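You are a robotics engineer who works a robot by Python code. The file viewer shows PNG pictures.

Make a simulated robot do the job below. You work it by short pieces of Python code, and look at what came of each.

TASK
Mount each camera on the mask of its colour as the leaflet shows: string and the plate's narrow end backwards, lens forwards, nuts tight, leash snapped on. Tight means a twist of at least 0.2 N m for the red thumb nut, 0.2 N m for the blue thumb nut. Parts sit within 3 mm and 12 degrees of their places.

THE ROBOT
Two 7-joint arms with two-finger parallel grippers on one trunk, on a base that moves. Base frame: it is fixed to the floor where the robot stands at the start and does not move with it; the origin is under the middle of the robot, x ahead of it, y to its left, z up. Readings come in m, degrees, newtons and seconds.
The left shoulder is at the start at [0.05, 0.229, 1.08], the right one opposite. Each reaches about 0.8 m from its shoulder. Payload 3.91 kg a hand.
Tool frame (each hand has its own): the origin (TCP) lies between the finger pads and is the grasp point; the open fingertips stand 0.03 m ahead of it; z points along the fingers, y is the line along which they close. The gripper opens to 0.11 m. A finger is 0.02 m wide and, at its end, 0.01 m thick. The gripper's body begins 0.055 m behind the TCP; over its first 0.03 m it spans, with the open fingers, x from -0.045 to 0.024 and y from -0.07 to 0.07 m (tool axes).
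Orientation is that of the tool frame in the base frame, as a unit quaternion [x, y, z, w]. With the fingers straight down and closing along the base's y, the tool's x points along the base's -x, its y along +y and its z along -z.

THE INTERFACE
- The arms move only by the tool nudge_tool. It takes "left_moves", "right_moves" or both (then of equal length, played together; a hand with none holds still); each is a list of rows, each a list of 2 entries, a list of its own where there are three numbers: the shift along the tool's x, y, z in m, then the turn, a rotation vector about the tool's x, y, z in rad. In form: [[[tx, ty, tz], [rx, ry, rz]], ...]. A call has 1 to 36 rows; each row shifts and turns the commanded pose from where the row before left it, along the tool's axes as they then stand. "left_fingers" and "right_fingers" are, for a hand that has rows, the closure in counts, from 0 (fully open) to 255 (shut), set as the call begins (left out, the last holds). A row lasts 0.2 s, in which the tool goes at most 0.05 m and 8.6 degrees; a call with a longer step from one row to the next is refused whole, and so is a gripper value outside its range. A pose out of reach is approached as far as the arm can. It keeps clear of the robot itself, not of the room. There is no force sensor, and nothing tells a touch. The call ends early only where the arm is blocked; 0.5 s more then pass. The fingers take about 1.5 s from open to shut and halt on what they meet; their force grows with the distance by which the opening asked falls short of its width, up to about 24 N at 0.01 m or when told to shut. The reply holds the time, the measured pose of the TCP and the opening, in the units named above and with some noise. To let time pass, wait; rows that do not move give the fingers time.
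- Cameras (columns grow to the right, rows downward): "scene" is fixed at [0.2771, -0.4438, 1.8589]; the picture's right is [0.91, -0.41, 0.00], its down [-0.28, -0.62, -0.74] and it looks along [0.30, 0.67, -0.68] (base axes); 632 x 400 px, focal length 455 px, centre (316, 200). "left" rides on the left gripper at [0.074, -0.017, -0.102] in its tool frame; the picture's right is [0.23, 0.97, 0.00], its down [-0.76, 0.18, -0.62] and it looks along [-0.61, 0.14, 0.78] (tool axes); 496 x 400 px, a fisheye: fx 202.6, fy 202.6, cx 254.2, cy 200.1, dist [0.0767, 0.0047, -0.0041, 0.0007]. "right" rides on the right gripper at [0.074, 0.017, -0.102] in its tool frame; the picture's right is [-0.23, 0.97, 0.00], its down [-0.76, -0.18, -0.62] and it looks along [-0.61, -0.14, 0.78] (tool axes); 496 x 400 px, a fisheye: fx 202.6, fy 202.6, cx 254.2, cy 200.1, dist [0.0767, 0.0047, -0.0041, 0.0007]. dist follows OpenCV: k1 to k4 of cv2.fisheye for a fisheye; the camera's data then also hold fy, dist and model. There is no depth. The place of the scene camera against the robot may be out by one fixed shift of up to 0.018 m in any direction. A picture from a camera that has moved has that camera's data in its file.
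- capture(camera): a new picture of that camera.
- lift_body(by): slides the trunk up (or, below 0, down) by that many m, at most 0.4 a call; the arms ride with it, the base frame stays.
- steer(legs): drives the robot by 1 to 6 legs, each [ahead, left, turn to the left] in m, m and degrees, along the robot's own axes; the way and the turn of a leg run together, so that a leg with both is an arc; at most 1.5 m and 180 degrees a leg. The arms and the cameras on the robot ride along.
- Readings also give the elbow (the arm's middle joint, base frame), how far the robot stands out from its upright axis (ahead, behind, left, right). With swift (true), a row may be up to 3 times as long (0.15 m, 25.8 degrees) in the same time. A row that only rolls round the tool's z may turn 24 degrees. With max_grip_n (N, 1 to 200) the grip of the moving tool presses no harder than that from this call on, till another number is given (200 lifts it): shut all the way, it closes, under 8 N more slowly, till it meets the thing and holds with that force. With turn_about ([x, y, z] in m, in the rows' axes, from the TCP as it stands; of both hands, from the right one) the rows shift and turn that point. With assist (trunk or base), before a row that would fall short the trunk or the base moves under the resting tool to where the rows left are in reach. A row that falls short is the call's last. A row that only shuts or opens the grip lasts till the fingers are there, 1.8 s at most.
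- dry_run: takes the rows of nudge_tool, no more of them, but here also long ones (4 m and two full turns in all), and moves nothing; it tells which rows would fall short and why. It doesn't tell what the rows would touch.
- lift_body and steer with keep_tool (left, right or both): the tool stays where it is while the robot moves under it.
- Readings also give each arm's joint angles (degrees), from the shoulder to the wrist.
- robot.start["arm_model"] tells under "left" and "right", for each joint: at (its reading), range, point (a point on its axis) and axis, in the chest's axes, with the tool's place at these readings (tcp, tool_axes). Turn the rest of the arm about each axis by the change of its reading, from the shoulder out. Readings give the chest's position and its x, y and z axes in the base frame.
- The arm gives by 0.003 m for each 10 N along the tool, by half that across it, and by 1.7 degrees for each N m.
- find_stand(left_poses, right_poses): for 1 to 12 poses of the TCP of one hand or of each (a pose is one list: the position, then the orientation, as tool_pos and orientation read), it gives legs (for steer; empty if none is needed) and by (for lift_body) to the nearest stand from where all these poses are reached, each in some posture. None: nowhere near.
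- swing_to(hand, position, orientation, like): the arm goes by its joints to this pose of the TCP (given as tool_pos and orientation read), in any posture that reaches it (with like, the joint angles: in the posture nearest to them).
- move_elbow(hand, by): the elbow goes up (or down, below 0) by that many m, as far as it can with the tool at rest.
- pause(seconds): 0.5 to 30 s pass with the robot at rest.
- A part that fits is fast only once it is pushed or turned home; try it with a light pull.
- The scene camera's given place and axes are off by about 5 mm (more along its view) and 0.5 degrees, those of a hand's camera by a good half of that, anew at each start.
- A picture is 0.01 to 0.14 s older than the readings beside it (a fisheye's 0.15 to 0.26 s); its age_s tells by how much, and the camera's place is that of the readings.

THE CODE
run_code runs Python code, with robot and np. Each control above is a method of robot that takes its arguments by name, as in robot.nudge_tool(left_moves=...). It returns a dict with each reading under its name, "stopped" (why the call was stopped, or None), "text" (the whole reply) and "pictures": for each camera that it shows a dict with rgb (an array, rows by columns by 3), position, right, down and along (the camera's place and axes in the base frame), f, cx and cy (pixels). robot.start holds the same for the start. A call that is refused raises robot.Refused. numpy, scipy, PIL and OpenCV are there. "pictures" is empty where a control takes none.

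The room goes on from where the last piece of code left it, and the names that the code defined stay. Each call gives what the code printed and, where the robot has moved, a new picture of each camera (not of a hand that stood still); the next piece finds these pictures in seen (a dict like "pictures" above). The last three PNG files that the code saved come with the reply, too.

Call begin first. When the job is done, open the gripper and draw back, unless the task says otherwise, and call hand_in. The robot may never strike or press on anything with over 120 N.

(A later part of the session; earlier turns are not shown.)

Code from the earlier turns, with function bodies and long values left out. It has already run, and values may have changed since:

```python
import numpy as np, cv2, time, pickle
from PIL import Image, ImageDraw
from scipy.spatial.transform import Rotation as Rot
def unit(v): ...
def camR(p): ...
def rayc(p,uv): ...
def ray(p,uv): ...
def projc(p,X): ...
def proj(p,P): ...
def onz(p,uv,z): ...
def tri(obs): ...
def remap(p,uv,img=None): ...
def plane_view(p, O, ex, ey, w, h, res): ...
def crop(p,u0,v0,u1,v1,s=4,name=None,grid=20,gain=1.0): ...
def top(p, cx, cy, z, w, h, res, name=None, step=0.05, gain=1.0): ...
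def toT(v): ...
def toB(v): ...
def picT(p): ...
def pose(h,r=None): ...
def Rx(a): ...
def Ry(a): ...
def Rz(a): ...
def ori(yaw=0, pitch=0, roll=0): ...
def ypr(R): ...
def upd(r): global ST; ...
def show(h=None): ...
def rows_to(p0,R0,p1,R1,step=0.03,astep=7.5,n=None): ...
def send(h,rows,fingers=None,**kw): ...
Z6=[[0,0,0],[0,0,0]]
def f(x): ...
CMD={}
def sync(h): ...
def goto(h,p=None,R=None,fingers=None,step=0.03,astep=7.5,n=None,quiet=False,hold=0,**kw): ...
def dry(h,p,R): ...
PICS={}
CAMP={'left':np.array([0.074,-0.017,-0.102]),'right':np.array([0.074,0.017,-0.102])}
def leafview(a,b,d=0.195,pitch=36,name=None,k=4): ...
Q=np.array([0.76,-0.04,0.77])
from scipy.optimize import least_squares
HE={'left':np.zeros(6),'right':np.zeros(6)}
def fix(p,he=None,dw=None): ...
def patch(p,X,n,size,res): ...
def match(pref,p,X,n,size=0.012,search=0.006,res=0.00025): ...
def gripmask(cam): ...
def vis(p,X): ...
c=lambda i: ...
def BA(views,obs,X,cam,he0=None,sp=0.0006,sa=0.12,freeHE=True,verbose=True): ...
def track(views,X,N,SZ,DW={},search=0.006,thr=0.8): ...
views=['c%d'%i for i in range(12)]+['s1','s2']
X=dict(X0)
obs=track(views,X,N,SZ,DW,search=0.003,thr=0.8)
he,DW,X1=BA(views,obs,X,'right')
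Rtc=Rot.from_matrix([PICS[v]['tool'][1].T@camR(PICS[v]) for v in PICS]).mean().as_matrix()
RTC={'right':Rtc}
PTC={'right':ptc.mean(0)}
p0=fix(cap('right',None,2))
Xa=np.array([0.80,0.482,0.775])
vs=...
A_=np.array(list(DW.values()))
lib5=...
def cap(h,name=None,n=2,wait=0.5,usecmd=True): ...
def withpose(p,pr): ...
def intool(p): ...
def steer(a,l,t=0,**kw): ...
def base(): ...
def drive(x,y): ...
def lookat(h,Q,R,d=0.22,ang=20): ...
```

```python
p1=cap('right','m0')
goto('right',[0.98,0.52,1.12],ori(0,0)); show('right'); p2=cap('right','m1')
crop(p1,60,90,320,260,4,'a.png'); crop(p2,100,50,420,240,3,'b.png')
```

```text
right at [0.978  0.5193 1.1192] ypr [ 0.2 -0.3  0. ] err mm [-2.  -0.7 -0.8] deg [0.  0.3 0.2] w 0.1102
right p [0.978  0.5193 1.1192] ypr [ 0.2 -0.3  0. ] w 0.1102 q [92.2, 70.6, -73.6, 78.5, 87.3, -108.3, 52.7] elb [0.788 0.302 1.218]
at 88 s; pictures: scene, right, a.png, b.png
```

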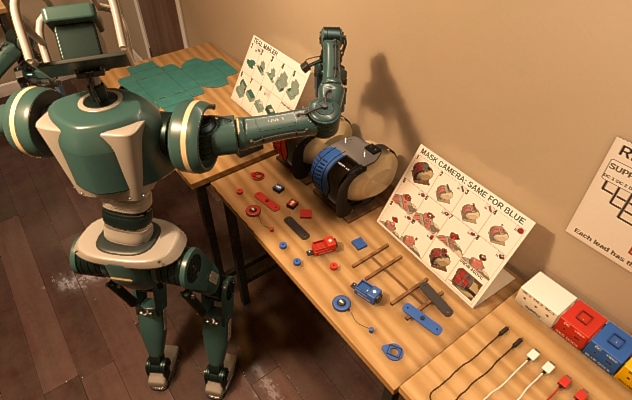

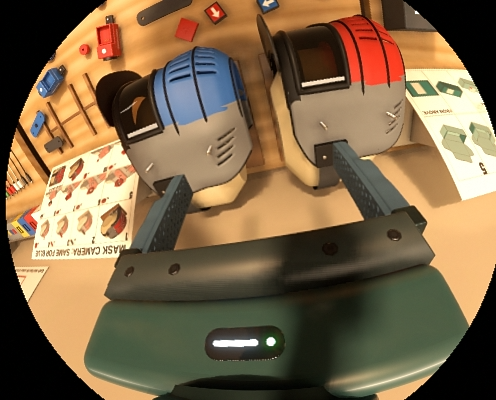

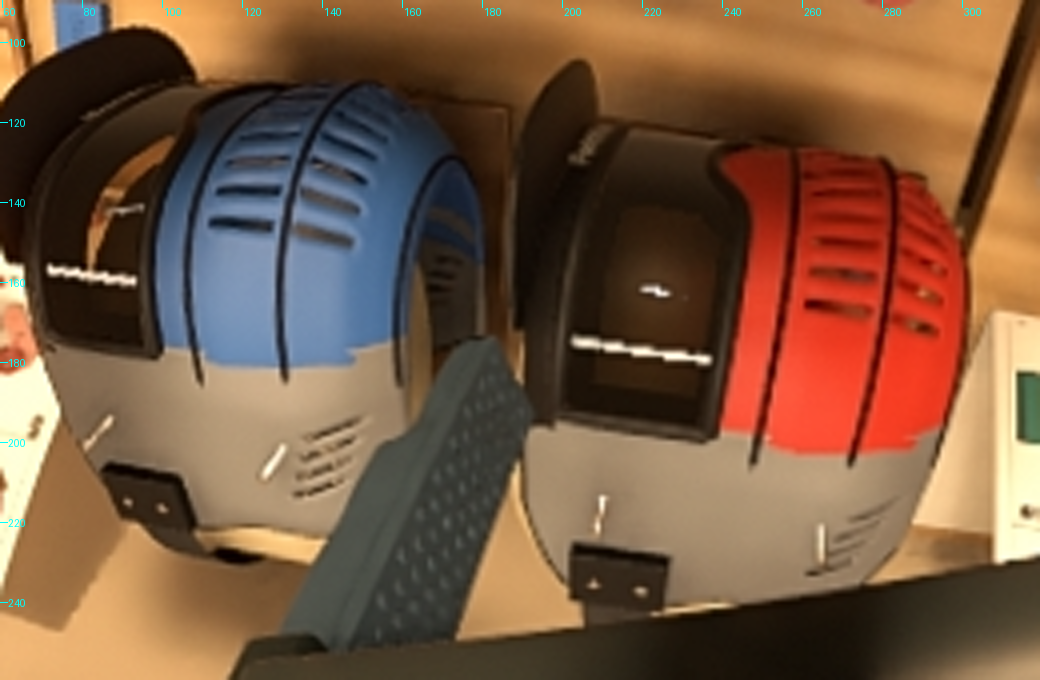

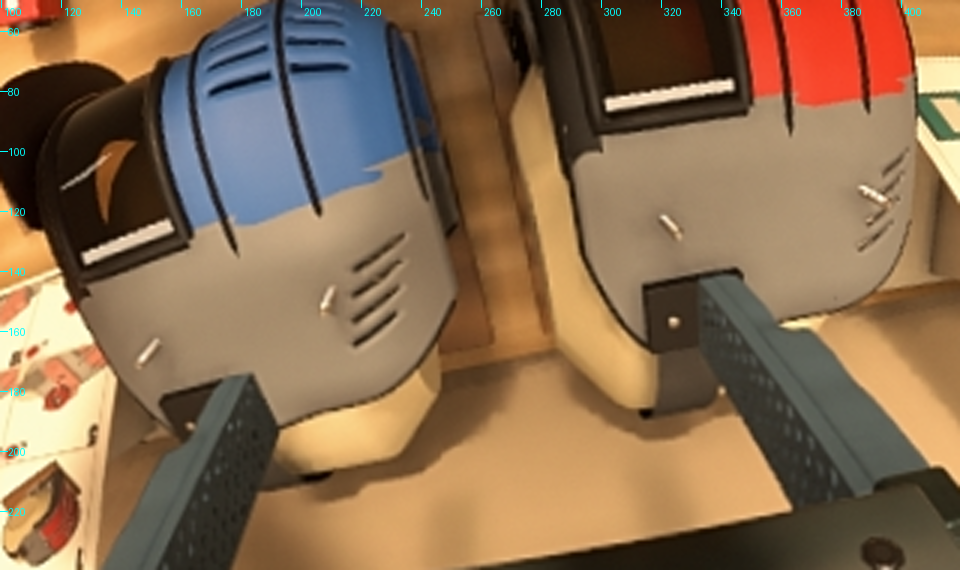

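```python
for k,a,b in [('bR tip',(80.5,201),(145.7,170.3)),('bR foot',(87,193.5),(151.5,163.3)),('bL tip',(125.7,208),(207.8,152.3)),('bL foot',(130.3,200.5),(209.8,145.3)),('rR tip',(208.5,221.5),(326,128)),('rR foot',(210,213.5),(320.3,121.7)),('rL tip',(264.7,229.5),(395,116.5)),('rL foot',(264.5,220.5),(386.5,112))]:
    print(k,tri([(p1,a),(p2,b)]))
```

```text
bR tip (array([0.9988, 0.3553, 0.9881]), [array([0.5, 0.1]), array([-0.7,  0. ])])
bR foot (array([1.0003, 0.3532, 0.9643]), [array([0.4, 0.1]), array([-0.6, -0. ])])
bL tip (array([0.999 , 0.4509, 0.9838]), [array([0.5, 0.2]), array([-0.7, -0.1])])
bL foot (array([0.9976, 0.4508, 0.9648]), [array([0.3, 0.2]), array([-0.4, -0.1])])
rR tip (array([0.9978, 0.6006, 0.9849]), [array([0.7, 0.8]), array([-1.3, -0.7])])
rR foot (array([0.9958, 0.5995, 0.9667]), [array([0.4, 0.4]), array([-0.7, -0.3])])
rL tip (array([0.9944, 0.6951, 0.9874]), [array([0.3, 0.5]), array([-0.7, -0.4])])
rL foot (array([0.9952, 0.6961, 0.965 ]), [array([0.4, 0.5]), array([-0.7, -0.4])])
at 88 s; pictures: none, as the robot has not moved
```

```python
def zoom(p,X,size=0.04,px=400,up=(0,0,1)):
    # virtual pinhole view centred on X, 'up' upright
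    d=unit(np.asarray(X)-p['position']); ex=np.cross(d,up)
    if np.linalg.norm(ex)<0.15: ex=np.cross(d,[1,0,0])
    ex=unit(ex); ey=np.cross(d,ex)
    return plane_view(p,X,ex,ey,size,size,size/px)
def tile(ims,n,name='a.png'):
    ims=[np.asarray(i) for i in ims]; h=max(i.shape[0] for i in ims); w=max(i.shape[1] for i in ims)
    ims=[np.pad(i,((0,h-i.shape[0]),(0,w-i.shape[1]),(0,0))) for i in ims]
    while len(ims)%n: ims.append(ims[0]*0)
    Image.fromarray(np.vstack([np.hstack(ims[i:i+n]) for i in range(0,len(ims),n)])).save(name)
goto('right',[0.999,0.402,1.08],ori(0,0))
vb=[]
for i,(t,R_) in enumerate([([1.01,0.39,1.045],ori(0,0)),([0.999,0.402,1.045],ori(45,0)),([1.01,0.402,1.04],ori(90,0)),([1.0,0.41,1.045],ori(150,0)),([0.99,0.39,1.045],ori(-70,0)),([0.97,0.39,1.05],ori(0,30))]):
    r=goto('right',t,R_); cap('right','mb%d'%i); vb.append('mb%d'%i)
show('right')
tile([zoom(PICS[v],X_,0.04,250) for X_ in ([0.999,0.354,0.975],[0.999,0.45,0.975]) for v in vb],6)
```

```text
right at [0.9988 0.4024 1.0784] ypr [ 0.2 -0.2  0. ] err mm [-0.2  0.4 -1.6] deg [0.  0.2 0.2] w 0.1102
right at [1.0112 0.3909 1.0438] ypr [ 0.2 -0.3  0. ] err mm [ 1.2  0.9 -1.2] deg [0.  0.3 0.2] w 0.1102
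right at [0.9997 0.4023 1.0442] ypr [45.1 -0.2  0.1] err mm [ 0.7  0.3 -0.8] deg [-0.1  0.2  0.1] w 0.1102
right at [1.0101 0.4023 1.0409] ypr [89.9 -0.1  0.2] err mm [0.1 0.3 0.9] deg [-0.1  0.2 -0.1] w 0.1102
right at [1.0004 0.4102 1.0438] ypr [150.3   0.   -0.2] err mm [ 0.4  0.2 -1.2] deg [ 0.2 -0.1  0.3] w 0.1102
right at [0.9962 0.401  1.045 ] ypr [-149.4    0.1   -0.1] err mm [ 6.2 11.   0. ] deg [ -0.    0.2 -79.4] w 0.1102
right at [0.9962 0.4011 1.045 ] ypr [-149.5    0.    -0.3] err mm [26.2 11.1 -5. ] deg [  38.8   10.9 -145.1] w 0.1102
right p [0.9962 0.4012 1.045 ] ypr [-149.5    0.    -0.3] w 0.1102 q [74.7, 85.8, -67.2, 79.2, 87.7, -97.2, -172.3] elb [0.749 0.233 1.196]
at 101 s; pictures: scene, right, a.png
```

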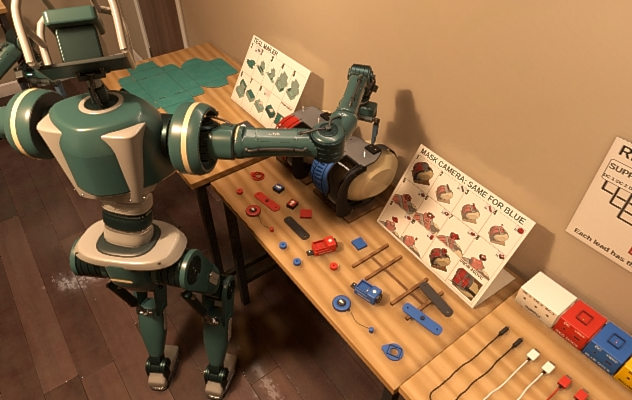

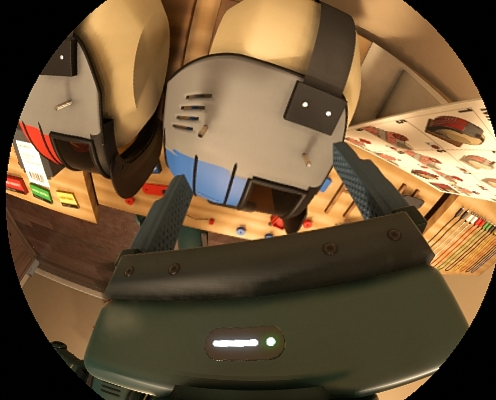

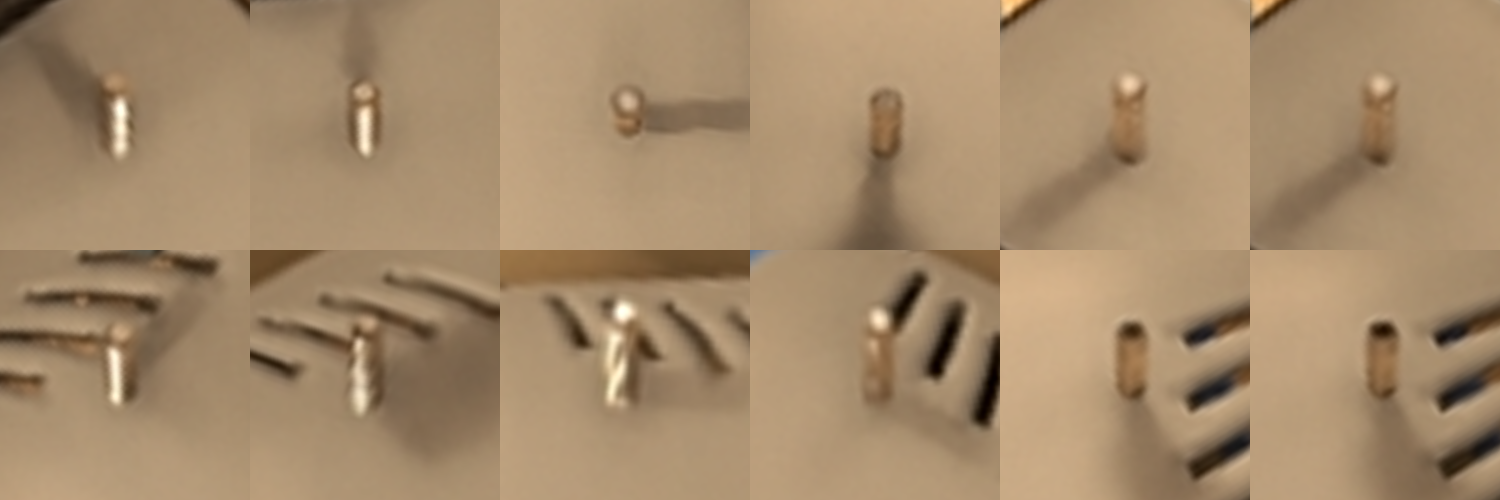

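```python
lib6=r'''
class Short(Exception): pass
def rows_path(h,p0,R0,p1,R1,step,astep,n=None):
    # split the turn into twist about tool z (kept inside joint 7's range) and swing
    D=R0.T@R1; q=Rot.from_matrix(D).as_quat()
    if q[3]<0: q=-q
    tw=2*np.degrees(np.arctan2(q[2],q[3])); q7=ST[h+'_joint angles'][6]*(1 if h=='right' else -1)
    if abs(tw)>30 and abs(q7+tw)>175 and abs(q7+tw-360*np.sign(tw))<abs(q7+tw): tw-=360*np.sign(tw)
    sw=Rot.from_matrix(D@Rz(-tw)).as_rotvec()
    ang=np.hypot(tw,np.degrees(np.linalg.norm(sw)))
    n=n or max(1,int(np.ceil(np.linalg.norm(p1-p0)/step-1e-9)),int(np.ceil(ang/astep-1e-9)))
    rows=[]; R=R0
    for i in range(1,n+1):
        Rn=R0@Rot.from_rotvec(sw*i/n).as_matrix()@Rz(tw*i/n)
        rows.append([(R.T@(p1-p0)/n).tolist(),Rot.from_matrix(R.T@Rn).as_rotvec().tolist()]); R=Rn
    return rows
def goto(h,p=None,R=None,fingers=None,step=0.03,astep=7.5,n=None,quiet=False,hold=0,tol=0.008,**kw):
    global LAST
    p0,R0=CMD[h]
    p=p0 if p is None else np.asarray(p,float); R=R0 if R is None else R
    rows=rows_path(h,p0,R0,p,R,step,astep,n)+[Z6]*hold
    r=LAST=send(h,rows,fingers,**kw)
    pm,Rm=pose(h)
    e=(pm-p)*1000; ea=np.degrees(Rot.from_matrix(Rm@R.T).as_rotvec())
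    if not quiet: print(h,'at',pm,'ypr',np.round(ypr(Rm),1),'err',np.round(e,1),np.round(ea,1),'w',ST[h+'_width'])
    extra=[l for l in r['text'].split('\n') if not l.startswith(('time','left_','right_','trunk tr','robot x','stands','chest','right joints','left joints'))]
    if extra: print(extra)
    if r.get('stopped') or np.linalg.norm(e)>tol*1000 or np.linalg.norm(ea)>4:
        sync(h); raise Short(r['text'][:300])
    CMD[h]=(p,R)
    return r
def rel(h,d=(0,0,0),**kw): return goto(h,CMD[h][0]+np.asarray(d,float),**kw)
def dry(h,p,R):
    p0,R0=CMD[h]; rows=rows_path(h,p0,R0,np.asarray(p,float),R,0.04,8)
    print(robot.dry_run(**{h+'_moves':rows[:36]})['text'])
def zoom(p,X,size=0.04,px=400,up=(0,0,1),marks=None,gain=1):
    X=np.asarray(X,float); d=unit(X-p['position']); ex=np.cross(d,up)
    if np.linalg.norm(ex)<0.15: ex=np.cross(d,[1,0,0])
    ex=unit(ex); ey=np.cross(d,ex)
    a=plane_view(p,X,ex,ey,size,size,size/px)
    if gain!=1: a=(255*(a/255.)**(1/gain)).astype('u1')
    if marks is not None:
        D=np.linalg.norm(X-p['position'])
        for m in np.asarray(marks).reshape(-1,3):
            v=m-p['position']; v=v*D/(v@d); cv2.circle(a,(int(round(px/2+v@ex/size*px)),int(round(px/2+v@ey/size*px))),1,(0,255,0),-1)
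    return a
def unzoom(p,X,size,px,xy,up=(0,0,1)):
    X=np.asarray(X,float); d=unit(X-p['position']); ex=np.cross(d,up)
    if np.linalg.norm(ex)<0.15: ex=np.cross(d,[1,0,0])
    ex=unit(ex); ey=np.cross(d,ex)
    return proj(p,X+ex*(xy[0]-px/2)*size/px+ey*(xy[1]-px/2)*size/px)
def tile(ims,n,name='a.png'):
    ims=[np.asarray(i) for i in ims]; h=max(i.shape[0] for i in ims); w=max(i.shape[1] for i in ims)
    ims=[np.pad(i,((0,h-i.shape[0]),(0,w-i.shape[1]),(0,0))) for i in ims]
    while len(ims)%n: ims.append(ims[0]*0)
    Image.fromarray(np.vstack([np.hstack(ims[i:i+n]) for i in range(0,len(ims),n)])).save(name)
'''
open('lib6.py','w').write(lib6); exec(lib6)
sync('right'); PICS['mb4b']=PICS['mb4']
rel('right',(0,0,0.01))
goto('right',[0.99,0.39,1.045],ori(-70,0)); cap('right','mb4')
goto('right',[0.96,0.39,1.03],ori(0,30)); cap('right','mb5'); show('right')
goto('right',[0.93,0.39,1.02],ori(0,48)); cap('right','mb6'); show('right')
vb=['mb4','mb5','mb6']
tile([zoom(PICS[v],X_,0.04,300) for X_ in ([0.999,0.354,0.975],[0.999,0.45,0.975]) for v in vb],3)
```

```text
right at [0.9961 0.4031 1.0553] ypr [-149.4    0.    -0.3] err [-0.1  2.   0.3] [ 0.  -0.   0.1] w 0.1102
right at [0.9904 0.39   1.0423] ypr [-70.    0.2   0.1] err [ 0.4 -0.  -2.7] [-0.2 -0.2 -0. ] w 0.1102
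right at [0.9603 0.3897 1.0281] ypr [ 0.9 30.4 -0.4] err [ 0.3 -0.3 -1.9] [-0.3 -0.4  0.7] w 0.1102
right p [0.9605 0.3895 1.0282] ypr [ 0.7 30.3 -0.4] w 0.1102 q [59.1, 107.4, -68.3, 114.6, 67.5, -62.8, 62.3] elb [0.672 0.164 1.249]
right at [0.9308 0.3904 1.0186] ypr [ 0.2 48.2 -0. ] err [ 0.8  0.4 -1.4] [-0.  -0.2  0.1] w 0.1102
right p [0.931  0.3903 1.0188] ypr [ 0.4 48.  -0.2] w 0.1102 q [58.7, 113.6, -80.3, 130.0, 33.3, -55.5, 90.3] elb [0.645 0.15  1.259]
at 114 s; pictures: scene, right, a.png
```

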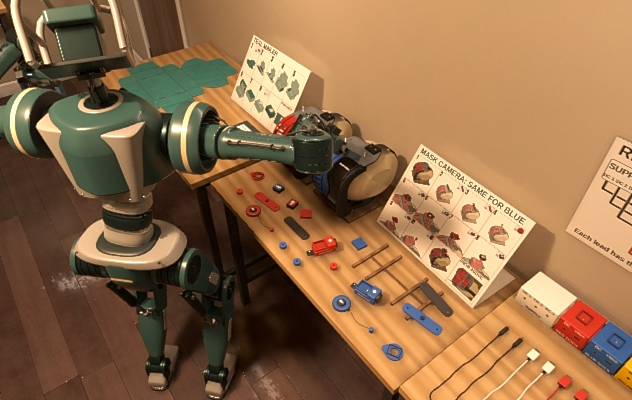

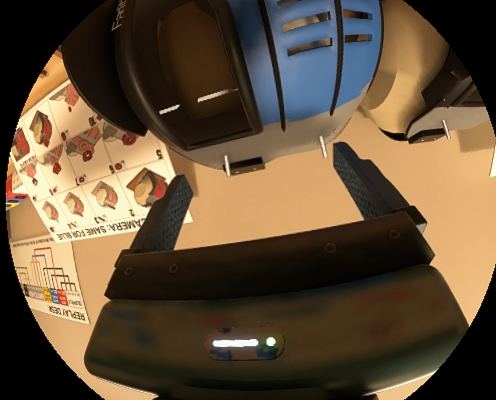

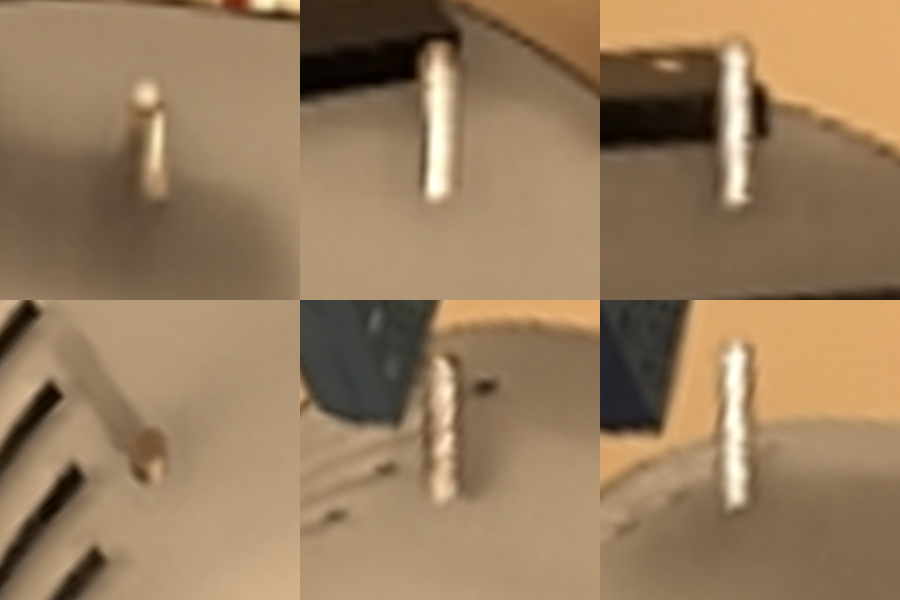

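```python
XR=[0.999,0.354,0.975]; XL=[0.999,0.45,0.975]
oR=[('mb0',250,(115,83)),('mb1',250,(114,91)),('mb2',250,(128,100)),('mb3',250,(136,101)),('mb4b',250,(129,85)),('mb4',300,(147,94)),('mb5',300,(138,48)),('mb6',300,(135,41))]
oL=[('mb0',250,(119,85)),('mb1',250,(115,75)),('mb2',250,(124,62)),('mb3',250,(130,69)),('mb4b',250,(131,81)),('mb4',300,(147,145)),('mb5',300,(142,58)),('mb6',300,(136,43))]
for X_,o in ((XR,oR),(XL,oL)):
    print(tri([(PICS[v],unzoom(PICS[v],X_,0.04,px,xy)) for v,px,xy in o]))
goto('right',[0.88,0.39,1.08],ori(0,20)); goto('right',[0.76,0.25,0.98],ori(0,0))
ims=[]
for fg in (0,128,200,255):
    goto('right',fingers=fg,hold=6); p=cap('right','f%d'%fg); t=intool(p); w=p['w']
    I=crop(p,150,120,370,240,4,grid=0); d=ImageDraw.Draw(I)
    for sy in (-1,1):
        P=np.array([[0.01,sy*(w/2+0.01),0.03],[0.01,sy*w/2,0.03],[-0.01,sy*w/2,0.03],[-0.01,sy*w/2,0.0],[0.01,sy*w/2,0.0]])
        for u,v in proj(t,P): x,y=(u-150+.5)*4,(v-120+.5)*4; d.ellipse([x-2,y-2,x+2,y+2],fill=(0,255,0))
    ims.append(I)
tile(ims,2)
```

```text
(array([0.9996, 0.3555, 0.9898]), [array([ 0.3, -0.3]), array([-0.4,  0.5]), array([0.1, 0.3]), array([0.7, 0.4]), array([0.1, 0.2]), array([0.6, 0.1]), array([ 0.1, -0.6]), array([-0.3,  0.1])])
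(array([0.9984, 0.4512, 0.9891]), [array([ 0.5, -0.2]), array([-0.1,  0.8]), array([ 0.4, -0.3]), array([0.6, 0.4]), array([ 0.1, -0.2]), array([0.7, 0.1]), array([ 0.3, -0.1]), array([-0.7, -0.3])])
right at [0.8819 0.3886 1.0775] ypr [ 0.4 20.  -0.2] err [ 1.9 -1.4 -2.5] [-0.1 -0.   0.4] w 0.1102
right at [0.763  0.2487 0.975 ] ypr [ 0.3  0.4 -0.2] err [ 3.  -1.3 -5. ] [-0.2 -0.4  0.3] w 0.1102
right at [0.7632 0.2491 0.9751] ypr [ 0.3  0.4 -0.3] err [ 3.2 -0.9 -4.9] [-0.3 -0.4  0.3] w 0.1102
right at [0.7632 0.2491 0.9751] ypr [ 0.3  0.4 -0.3] err [ 3.2 -0.9 -4.9] [-0.3 -0.4  0.3] w 0.0551
right at [0.7632 0.2491 0.9751] ypr [ 0.3  0.4 -0.3] err [ 3.2 -0.9 -4.9] [-0.3 -0.4  0.3] w 0.0242
right at [0.7632 0.2491 0.9751] ypr [ 0.3  0.4 -0.3] err [ 3.2 -0.9 -4.9] [-0.3 -0.4  0.3] w 0.0
at 127 s; pictures: scene, right, a.png
```

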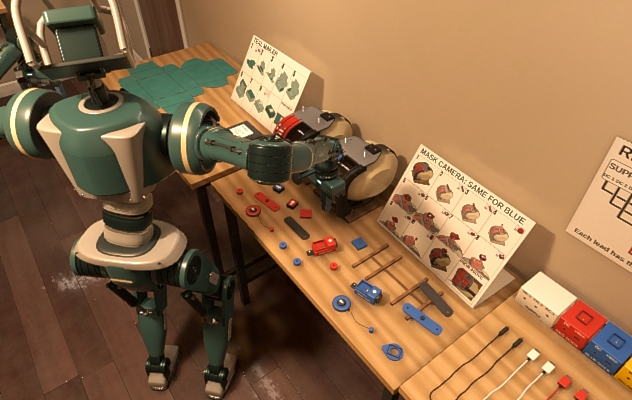

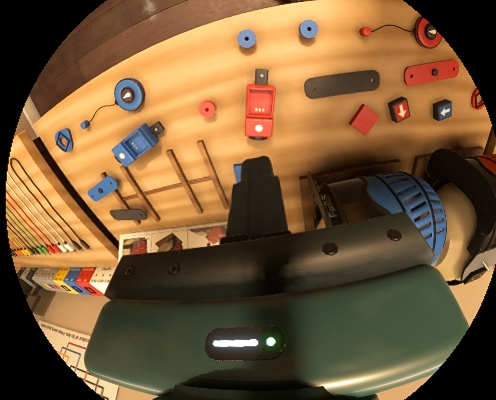

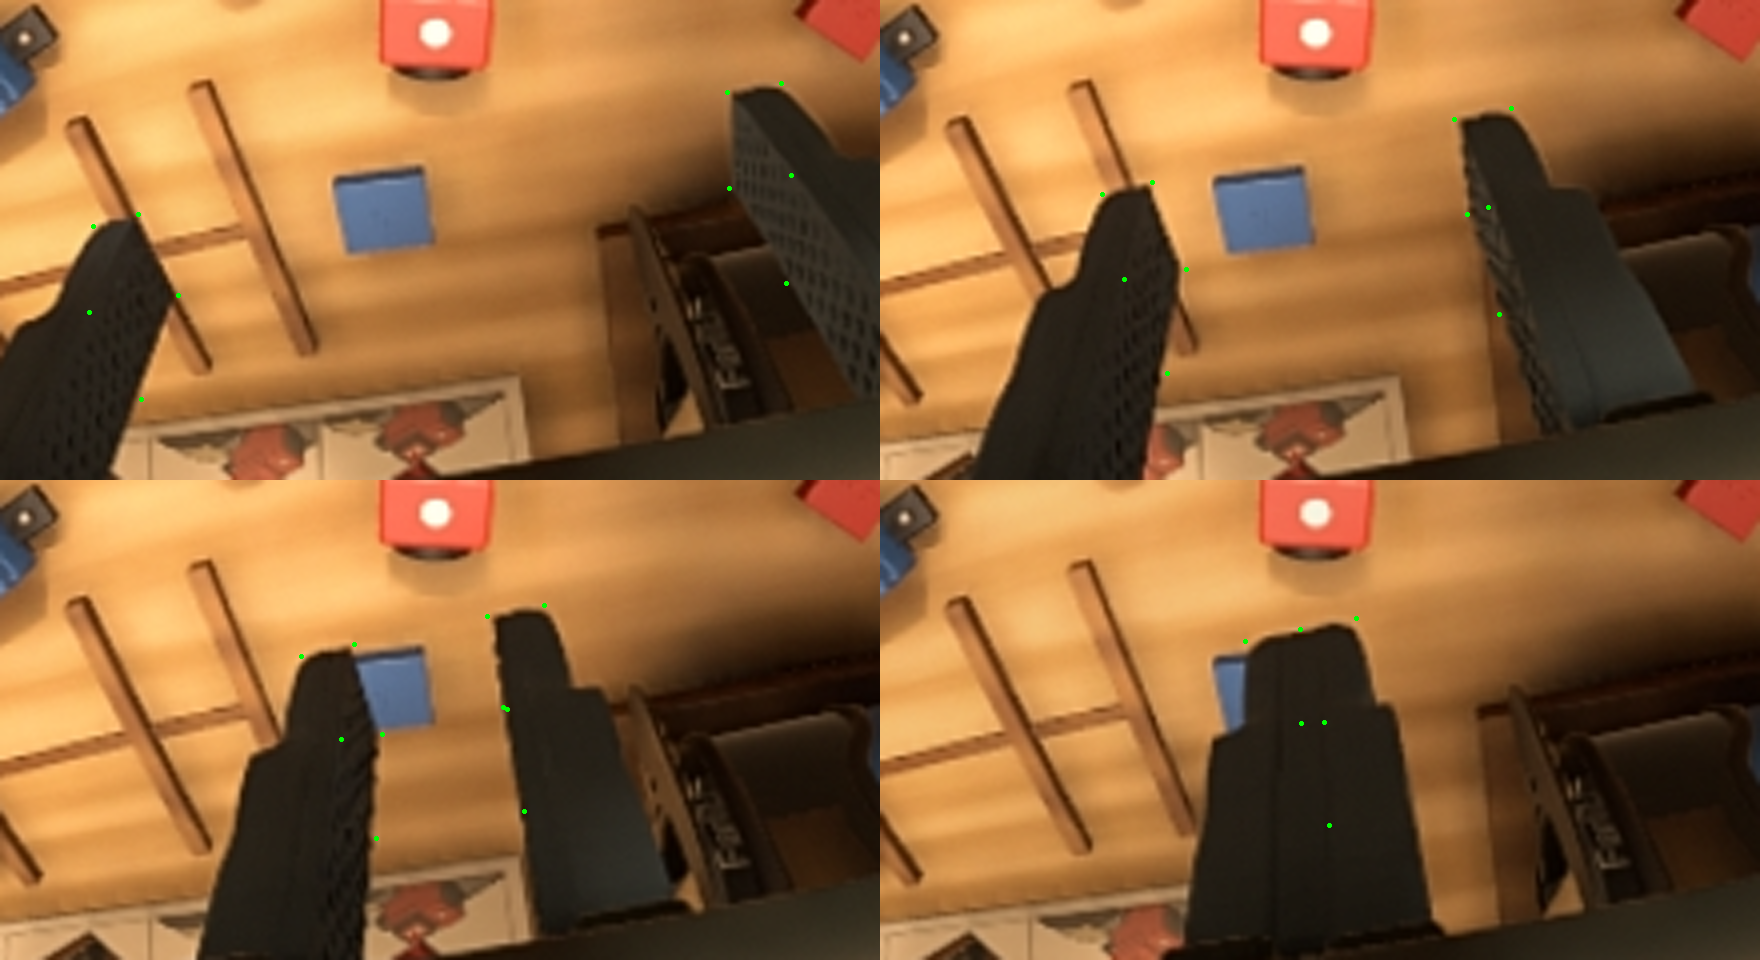

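```python
lib7=r'''
from scipy.ndimage import map_coordinates, gaussian_filter1d
def rrect(L,W,r,ds=0.002,c=(0,0)):
    P=[];N=[]; a,b=L/2-r,W/2-r
    nl,nw,nc=ds if isinstance(ds,tuple) else (24,6,6)
    for sx,sy,a0 in ((1,1,0),(-1,1,90),(-1,-1,180),(1,-1,270)):
        for t in np.radians(a0+(np.arange(nc)+.5)*90/max(nc,1)):
            P.append((sx*a+r*np.cos(t),sy*b+r*np.sin(t)));N.append((np.cos(t),np.sin(t)))
    for s in (1,-1):
        for t in (np.arange(nl)+.5)/nl*2-1: P.append((t*a,s*W/2));N.append((0,s))
        for t in (np.arange(nw)+.5)/nw*2-1: P.append((s*L/2,t*b));N.append((s,0))
    return np.array(P)+c,np.array(N,float)
def circ(r,c=(0,0),n=24,hole=False,a0=0,a1=360):
    t=np.radians(a0+(np.arange(n)+.5)*(a1-a0)/n); N=np.stack([np.cos(t),np.sin(t)],1)
    return N*r+c,(-N if hole else N)
def edges(shapes,t,R,cam,sel=None):
    # shapes: (P,N,z0,z1); silhouette rule; z0 None -> top edge only; z1 None -> only where the side is hidden
    Ps=[];Ns=[];S=[]
    for i,(P,N,z0,z1) in enumerate(shapes):
        N3=np.c_[N,np.zeros(len(N))]@R.T; top=np.c_[P,np.full(len(P),z1)]@R.T+t
        s=(np.sum(N3*(cam-top),1)>0) if sel is None else sel[i]
        S.append(s)
        Ps.append(top if z0 is None else top+np.outer(s*(z0-z1),R[:,2])); Ns.append(N3)
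    return np.vstack(Ps),np.vstack(Ns),S
def fingermask(p,w=None):
    h=p['cam']; t=intool(p); w=p['w'] if w is None else w; m=np.ones((400,496),'u1')
    for s in (-1,1):
        for (z0,z1,th,xw) in ((0.005,0.031,0.0115,0.011),(-0.055,0.008,0.018,0.012)):
            P=np.array([[x,s*(w/2+y),z] for x in (-xw,xw) for y in (-0.0003,th) for z in np.linspace(z0,z1,4)])
            cv2.fillConvexPoly(m,cv2.convexHull(np.round(proj(t,P)).astype('i4')),0)
    pts=[(0,400),(85,330),(110,255),(130,245),(250,236),(405,208),(425,205),(440,265),(480,340),(496,400)] if h=='right' else [(0,400),(60,330),(84,240),(105,203),(160,218),(260,238),(388,248),(425,345),(496,400)]
    cv2.fillPoly(m,[np.array(pts)],0)
    yy,xx=np.mgrid[:400,:496]; m[np.hypot(xx-254,yy-200)>244]=0
    return cv2.erode(m,np.ones((5,5),'u1'))
def pose6(x): return np.asarray(x[:3]),Rz(x[3])@Ry(x[4])@Rx(x[5])
def efit(pics,shapef,x0,free,prior=None,rs=(5,3,2,1.5),thr=6,posef=pose6,masks=None,verbose=True):
    # x = [x,y,z,yaw,pitch,roll, shape...]; free: indices
    x=np.array(x0,float); free=list(free); sc=np.ones(len(x))*1e-3; sc[3:6]=1
    masks=masks or [fingermask(p) if p['cam']!='scene' else np.ones(p['rgb'].shape[:2],'u1') for p in pics]
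    for r in rs:
        D=[]
        for p,m in zip(pics,masks):
            t,R=posef(x); P,N,S=edges(shapef(x[6:]),t,R,p['position'])
            uv=proj(p,P); T=np.cross(R[:,2],N); tv=unit(proj(p,P+T*1e-4)-uv); nv=np.stack([tv[:,1],-tv[:,0]],1)
            s=np.arange(-r-1,r+1.01,0.25); g=0
            pts=uv[:,None]+nv[:,None]*s[None,:,None]
            for c in range(3):
                im=p['rgb'][...,c].astype('f4')
                v=sum(cv2.remap(im,(pts[...,0]+k*tv[:,None,0]).astype('f4'),(pts[...,1]+k*tv[:,None,1]).astype('f4'),cv2.INTER_CUBIC) for k in (-0.6,0,0.6))/3
                g=g+(gaussian_filter1d(v,1.5,axis=1,order=1)*4)**2
            g=np.sqrt(g); gw=g*np.exp(-0.5*(s/(1.5*r))**2); gw[:,:4]=0; gw[:,-4:]=0
            j=np.clip(gw.argmax(1),1,len(s)-2); i=np.arange(len(j))
            a,b,c=g[i,j-1],g[i,j],g[i,j+1]; off=np.clip(0.5*(a-c)/np.minimum(a-2*b+c,-1e-6),-1,1)
            tgt=uv+nv*(s[j]+off*0.25)[:,None]
            ok=(b>thr)&(j>4)&(j<len(s)-5)&(uv[:,0]>3)&(uv[:,0]<m.shape[1]-4)&(uv[:,1]>3)&(uv[:,1]<m.shape[0]-4)
            ok&=m[np.clip(uv[:,1].round().astype(int),0,m.shape[0]-1),np.clip(uv[:,0].round().astype(int),0,m.shape[1]-1)]>0
            D.append((p,S,tgt,nv,ok))
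        def res(y):
            xx=x.copy(); xx[free]=y*sc[free]; t,R=posef(xx); sh=shapef(xx[6:]); o=[]
            for p,S,tgt,nv,ok in D:
                P,_,_=edges(sh,t,R,p['position'],S); o.append(np.sum((proj(p,P[ok])-tgt[ok])*nv[ok],1)/0.3)
            if prior: o.append(np.array([(xx[k]-x0[k])/sd for k,sd in prior.items()])*3)
            return np.concatenate(o)
        s_=least_squares(res,x[free]/sc[free],loss='cauchy',f_scale=1.5); x[free]=s_.x*sc[free]
    if verbose: print('efit',np.round(x[:3],4),np.round(x[3:6],2),np.round(x[6:]*1000,2),'n',[int(d[4].sum()) for d in D],'med px %.2f'%(np.median(abs(s_.fun))*0.3))
    return x
def eshow(p,shapef,x,size=0.14,px=700,posef=pose6,up=(0,0,1),gain=1,extra=None):
    t,R=posef(x); P,_,_=edges(shapef(x[6:]),t,R,p['position'])
    if extra is not None: P=np.vstack([P,np.asarray(extra).reshape(-1,3)])
    return zoom(p,t,size,px,up=up,marks=P,gain=gain)
def strip(s):  # L,W,r,thick,spacing,hole r ; origin on the top face, long axis x
    return [(*rrect(s[0],s[1],s[2]),-s[3],0),(*circ(s[5],(s[4]/2,0),14,True),-s[3],0),(*circ(s[5],(-s[4]/2,0),14,True),-s[3],0)]
def wcount(w): return int(np.clip(round((0.1102-w)/0.00043),0,255))
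def resync(h='right'):
    p=cap(h,None,1,usecmd=False); CMD[h]=p['tool']; return p
'''
open('lib7.py','w').write(lib7); exec(lib7)
show('right'); sync('right')
goto('right',[0.80,0.40,0.98],fingers=0); 
drive(0.312,0.33)
goto('right',[0.78,0.42,0.88],ori(0,0)); cap('right','r0')
goto('right',[0.75,0.42,0.87],ori(70,0)); cap('right','r1')
goto('right',[0.75,0.47,0.87],ori(-70,0)); cap('right','r2'); show('right')
vs=[PICS[k] for k in ('r0','r1','r2')]
xp=efit(vs,strip,[0.746,0.386,0.763,90,0,0,0.12,0.032,0.012,0.003,0.096,0.003],range(12))
xb=efit(vs,strip,[0.735,0.552,0.763,98,0,0,0.12,0.032,0.012,0.003,0.096,0.003],range(12))
tile([eshow(p,strip,x_,0.14,450) for x_ in (xp,xb) for p in vs],3)
```

```text
right p [0.7632 0.2491 0.9751] ypr [ 0.3  0.4 -0.3] w 0.0 q [61.0, 138.4, -90.1, 126.2, 96.1, -61.4, 31.3] elb [0.524 0.129 1.307]
right at [0.7994 0.4011 0.9845] ypr [ 0.1  0.1 -0.5] err [-0.6  1.1  4.5] [-0.2  0.4 -0.2] w 0.1101
left p [0.2549 0.9076 1.0862] ypr [45.2 -0.   0.2] w 0.1098 q [31.9, 77.4, -9.4, 108.5, 86.6, -115.1, 22.3] elb [0.011 0.782 1.152]
right p [0.8087 0.1908 0.9842] ypr [ 0.2 -0.  -0.3] w 0.1101 q [56.7, 112.8, -71.3, 129.1, 91.7, -72.9, 63.1] elb [ 0.663 -0.057  1.263]
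base [0.3167 0.3394 0.    ] 57.6 chest [0.3149 0.3362 1.2012] t 131.6
right at [0.7812 0.4203 0.88  ] ypr [ 0.1  0.2 -0.3] err [1.2 0.3 0. ] [-0.3 -0.2  0.1] w 0.1101
right at [0.7506 0.4193 0.8703] ypr [70.2  0.3 -0.2] err [ 0.6 -0.7  0.3] [ 0.2 -0.3  0.2] w 0.1101
right at [0.7521 0.4711 0.8706] ypr [-70.2  -0.2  -0.1] err [2.1 1.1 0.6] [ 0.2  0.2 -0.2] w 0.1101
right p [0.752  0.4711 0.8707] ypr [-69.9  -0.2  -0.1] w 0.1101 q [48.2, 49.1, -64.7, 110.8, 62.9, -91.3, 170.5] elb [0.788 0.172 1.064]
efit [0.7476 0.3857 0.7639] [91.16  0.   -0.19] [121.01  31.72  12.54   4.72  96.12   2.8 ] n [106, 112, 105] med px 0.25
efit [0.7353 0.5529 0.7637] [98.28 -1.03 -7.56] [121.8   31.75  12.51   0.08  95.1    3.11] n [112, 71, 76] med px 0.17
at 142 s; pictures: scene, right, left, a.png
```

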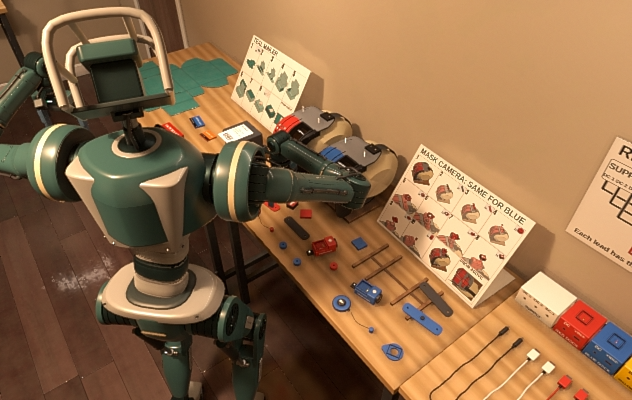

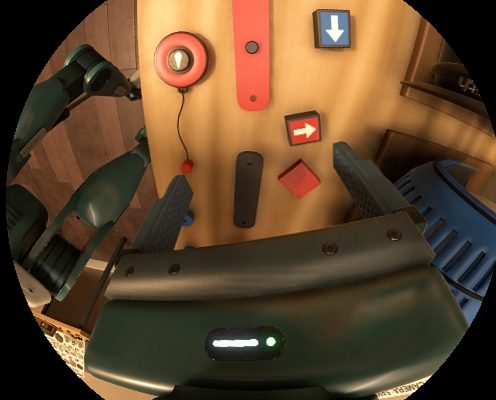

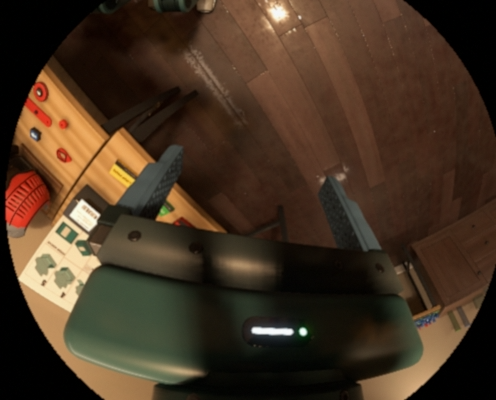

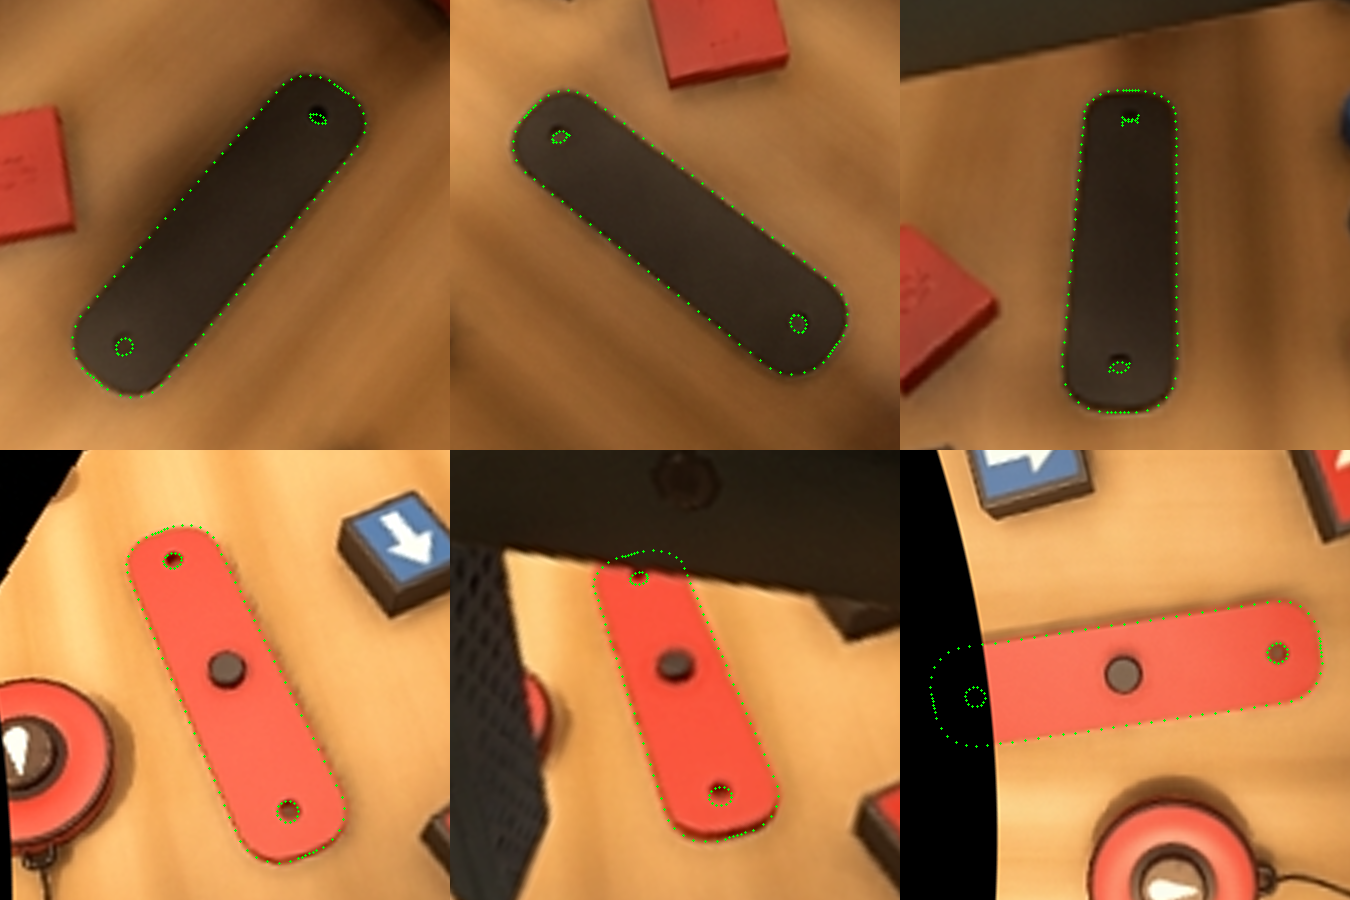

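```python
goto('right',[0.78,0.35,0.93],ori(0,0))
goto('right',[0.87,-0.07,0.88],ori(0,0)); cap('right','k0'); show('right')
goto('right',[0.87,-0.07,0.87],ori(88,0)); cap('right','k1'); show('right')
goto('right',[0.87,-0.09,0.87],ori(-80,0)); cap('right','k2'); show('right')
vs=[PICS[k] for k in ('k0','k1','k2')]
PAD=[0.121,0.032,0.0125,0.004,0.096,0.003]
xp=efit(vs,strip,[0.911,-0.088,0.774,84,-10,0]+PAD,range(6),rs=(8,5,3,2))
xp=efit(vs,strip,xp,range(12))
xb=efit(vs,strip,[0.826,-0.111,0.772,103,-7,0]+PAD,range(6),rs=(8,5,3,2))
xb=efit(vs,strip,xb,range(12))
tile([eshow(p,strip,x_,0.15,450) for x_ in (xp,xb) for p in vs],3)
```

```text
right at [0.7811 0.3504 0.9305] ypr [0.1 0.  0.1] err [1.1 0.4 0.5] [ 0.1 -0.   0.1] w 0.1101
right at [ 0.8686 -0.0704  0.8802] ypr [0.1 0.  0.2] err [-1.4 -0.4  0.2] [ 0.2 -0.   0.1] w 0.1101
right p [ 0.8688 -0.0704  0.8802] ypr [0.1 0.  0.1] w 0.1101 q [53.2, 116.3, -103.8, 86.1, 115.8, -46.0, 2.2] elb [ 0.646 -0.061  1.269]
right at [ 0.8695 -0.0715  0.8697] ypr [88.1  0.   0.2] err [-0.5 -1.5 -0.3] [0.  0.2 0.1] w 0.1101
right p [ 0.8697 -0.0714  0.8697] ypr [87.9  0.2  0.1] w 0.1101 q [64.3, 116.4, -109.4, 85.0, 109.4, -49.9, -83.4] elb [ 0.637 -0.07   1.25 ]
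right at [ 0.8726 -0.0903  0.8699] ypr [-80.1   0.1   0.1] err [ 2.6 -0.3 -0.1] [-0.1 -0.1 -0.1] w 0.1101
right p [ 0.8722 -0.0901  0.8697] ypr [-79.9   0.1   0.1] w 0.1101 q [39.9, 113.6, -100.9, 81.8, 130.1, -40.5, 72.1] elb [ 0.666 -0.047  1.282]
efit [ 0.9071 -0.0895  0.7745] [89.44 -9.5   1.99] [121.   32.   12.5   4.   96.    3. ] n [109, 108, 103] med px 0.22
efit [ 0.907  -0.0893  0.7746] [89.31 -9.36  0.33] [121.43  31.74  13.22   3.83  94.77   3.19] n [106, 108, 100] med px 0.19
efit [ 0.8283 -0.1115  0.773 ] [103.28  -6.94 -12.19] [121.   32.   12.5   4.   96.    3. ] n [112, 112, 111] med px 0.29
efit [ 0.8288 -0.111   0.7722] [103.46  -6.14  -2.78] [121.15  31.55  12.5   -0.06  95.34   2.9 ] n [112, 112, 112] med px 0.12
at 157 s; pictures: scene, right, a.png
```

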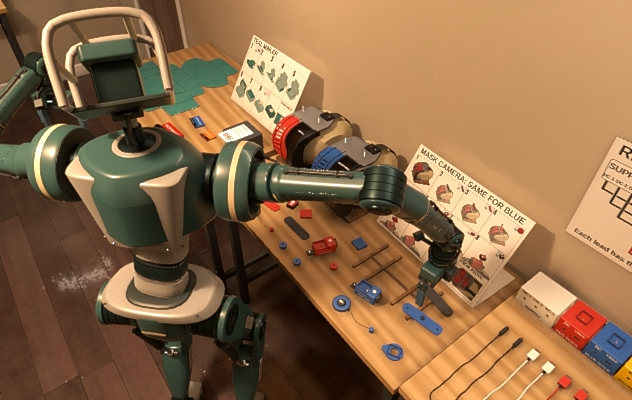

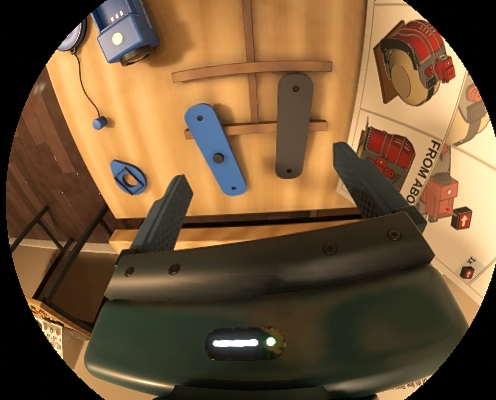

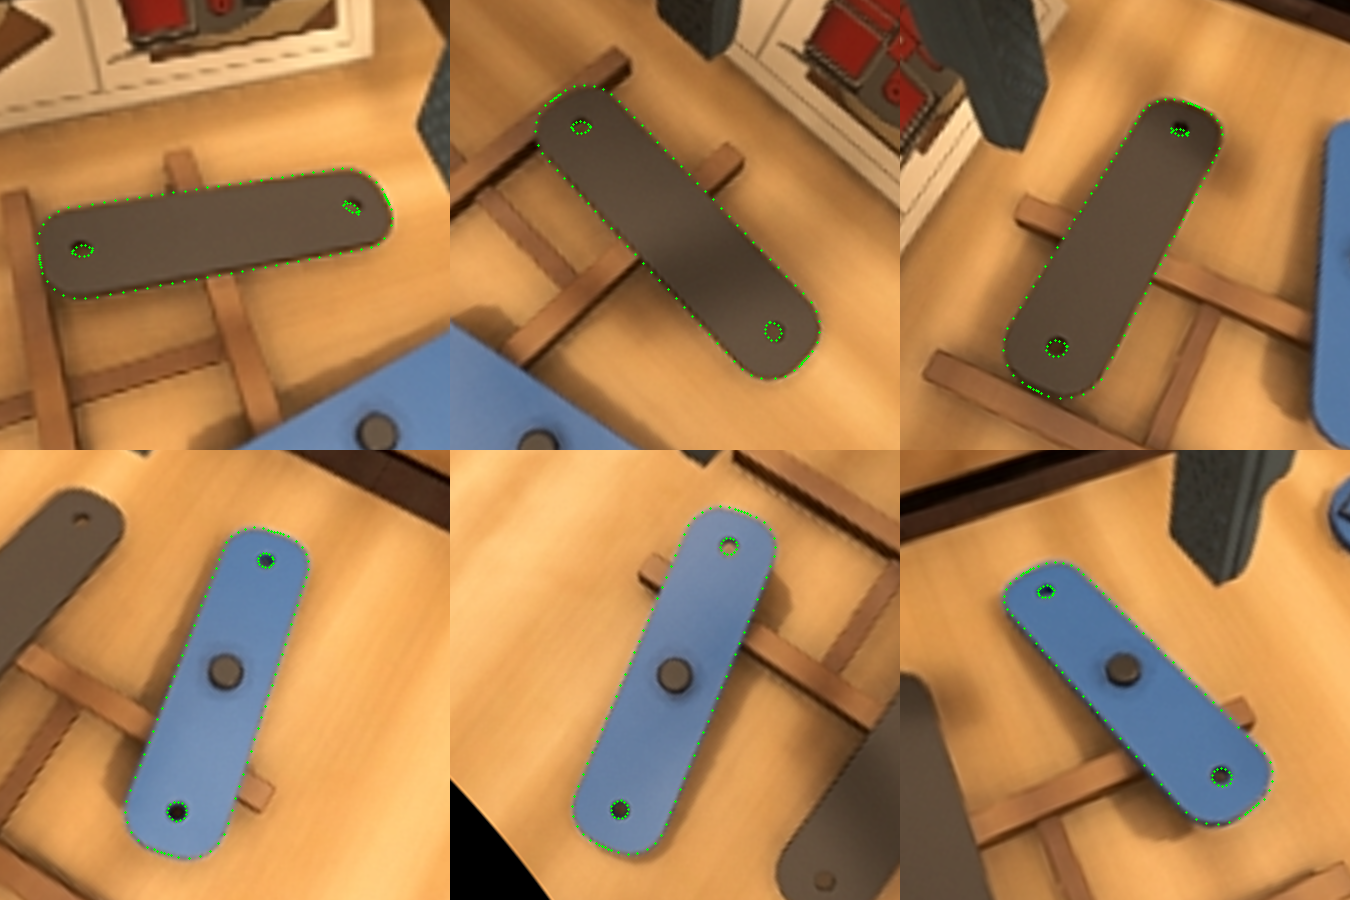

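```python
PADX=xp.copy(); t_,Rp=pose6([*xp[:3],89.3,-9.4,0])
FL=np.diag([1.,-1,-1])
Rg=Rp@FL; Pg=t_+Rp@np.array([-0.012,0,0.023])
goto('right',Pg+Rp[:,2]*0.03,Rg,fingers=wcount(0.052),hold=3); p=resync(); show('right')
p=cap('right','g0')
x_=efit([p],strip,list(xp[:6])+PAD,[0,1,2,3,4],prior={2:0.001,4:0.5})
def fingerprint(P,R,w):
    return np.array([P+R@np.array([x,s*(w/2+y),0.03]) for s in(-1,1) for x in np.linspace(-0.01,0.01,9) for y in (0,0.01)])
tile([eshow(p,strip,x_,0.15,700,extra=fingerprint(Pg,Rg,0.052)),top(PICS['k2'],0.89,-0.08,0.772,0.15,0.15,0.15/700,step=0.01)],2)
```

```text
right at [ 0.9071 -0.1089  0.8253] ypr [-90.7  -9.7   0.2] err [0.4 0.8 0.4] [ 0.3 -0.2 -0.1] w 0.0518
right p [ 0.9069 -0.109   0.8254] ypr [-90.7  -9.7   0.2] w 0.0518 q [54.5, 99.1, -122.6, 55.0, 159.5, -49.9, 56.6] elb [ 0.709 -0.03   1.212]
efit [ 0.9075 -0.089   0.7743] [89.36 -9.34  0.33] [121.   32.   12.5   4.   96.    3. ] n [106] med px 0.18
at 160 s; pictures: scene, right, a.png
```

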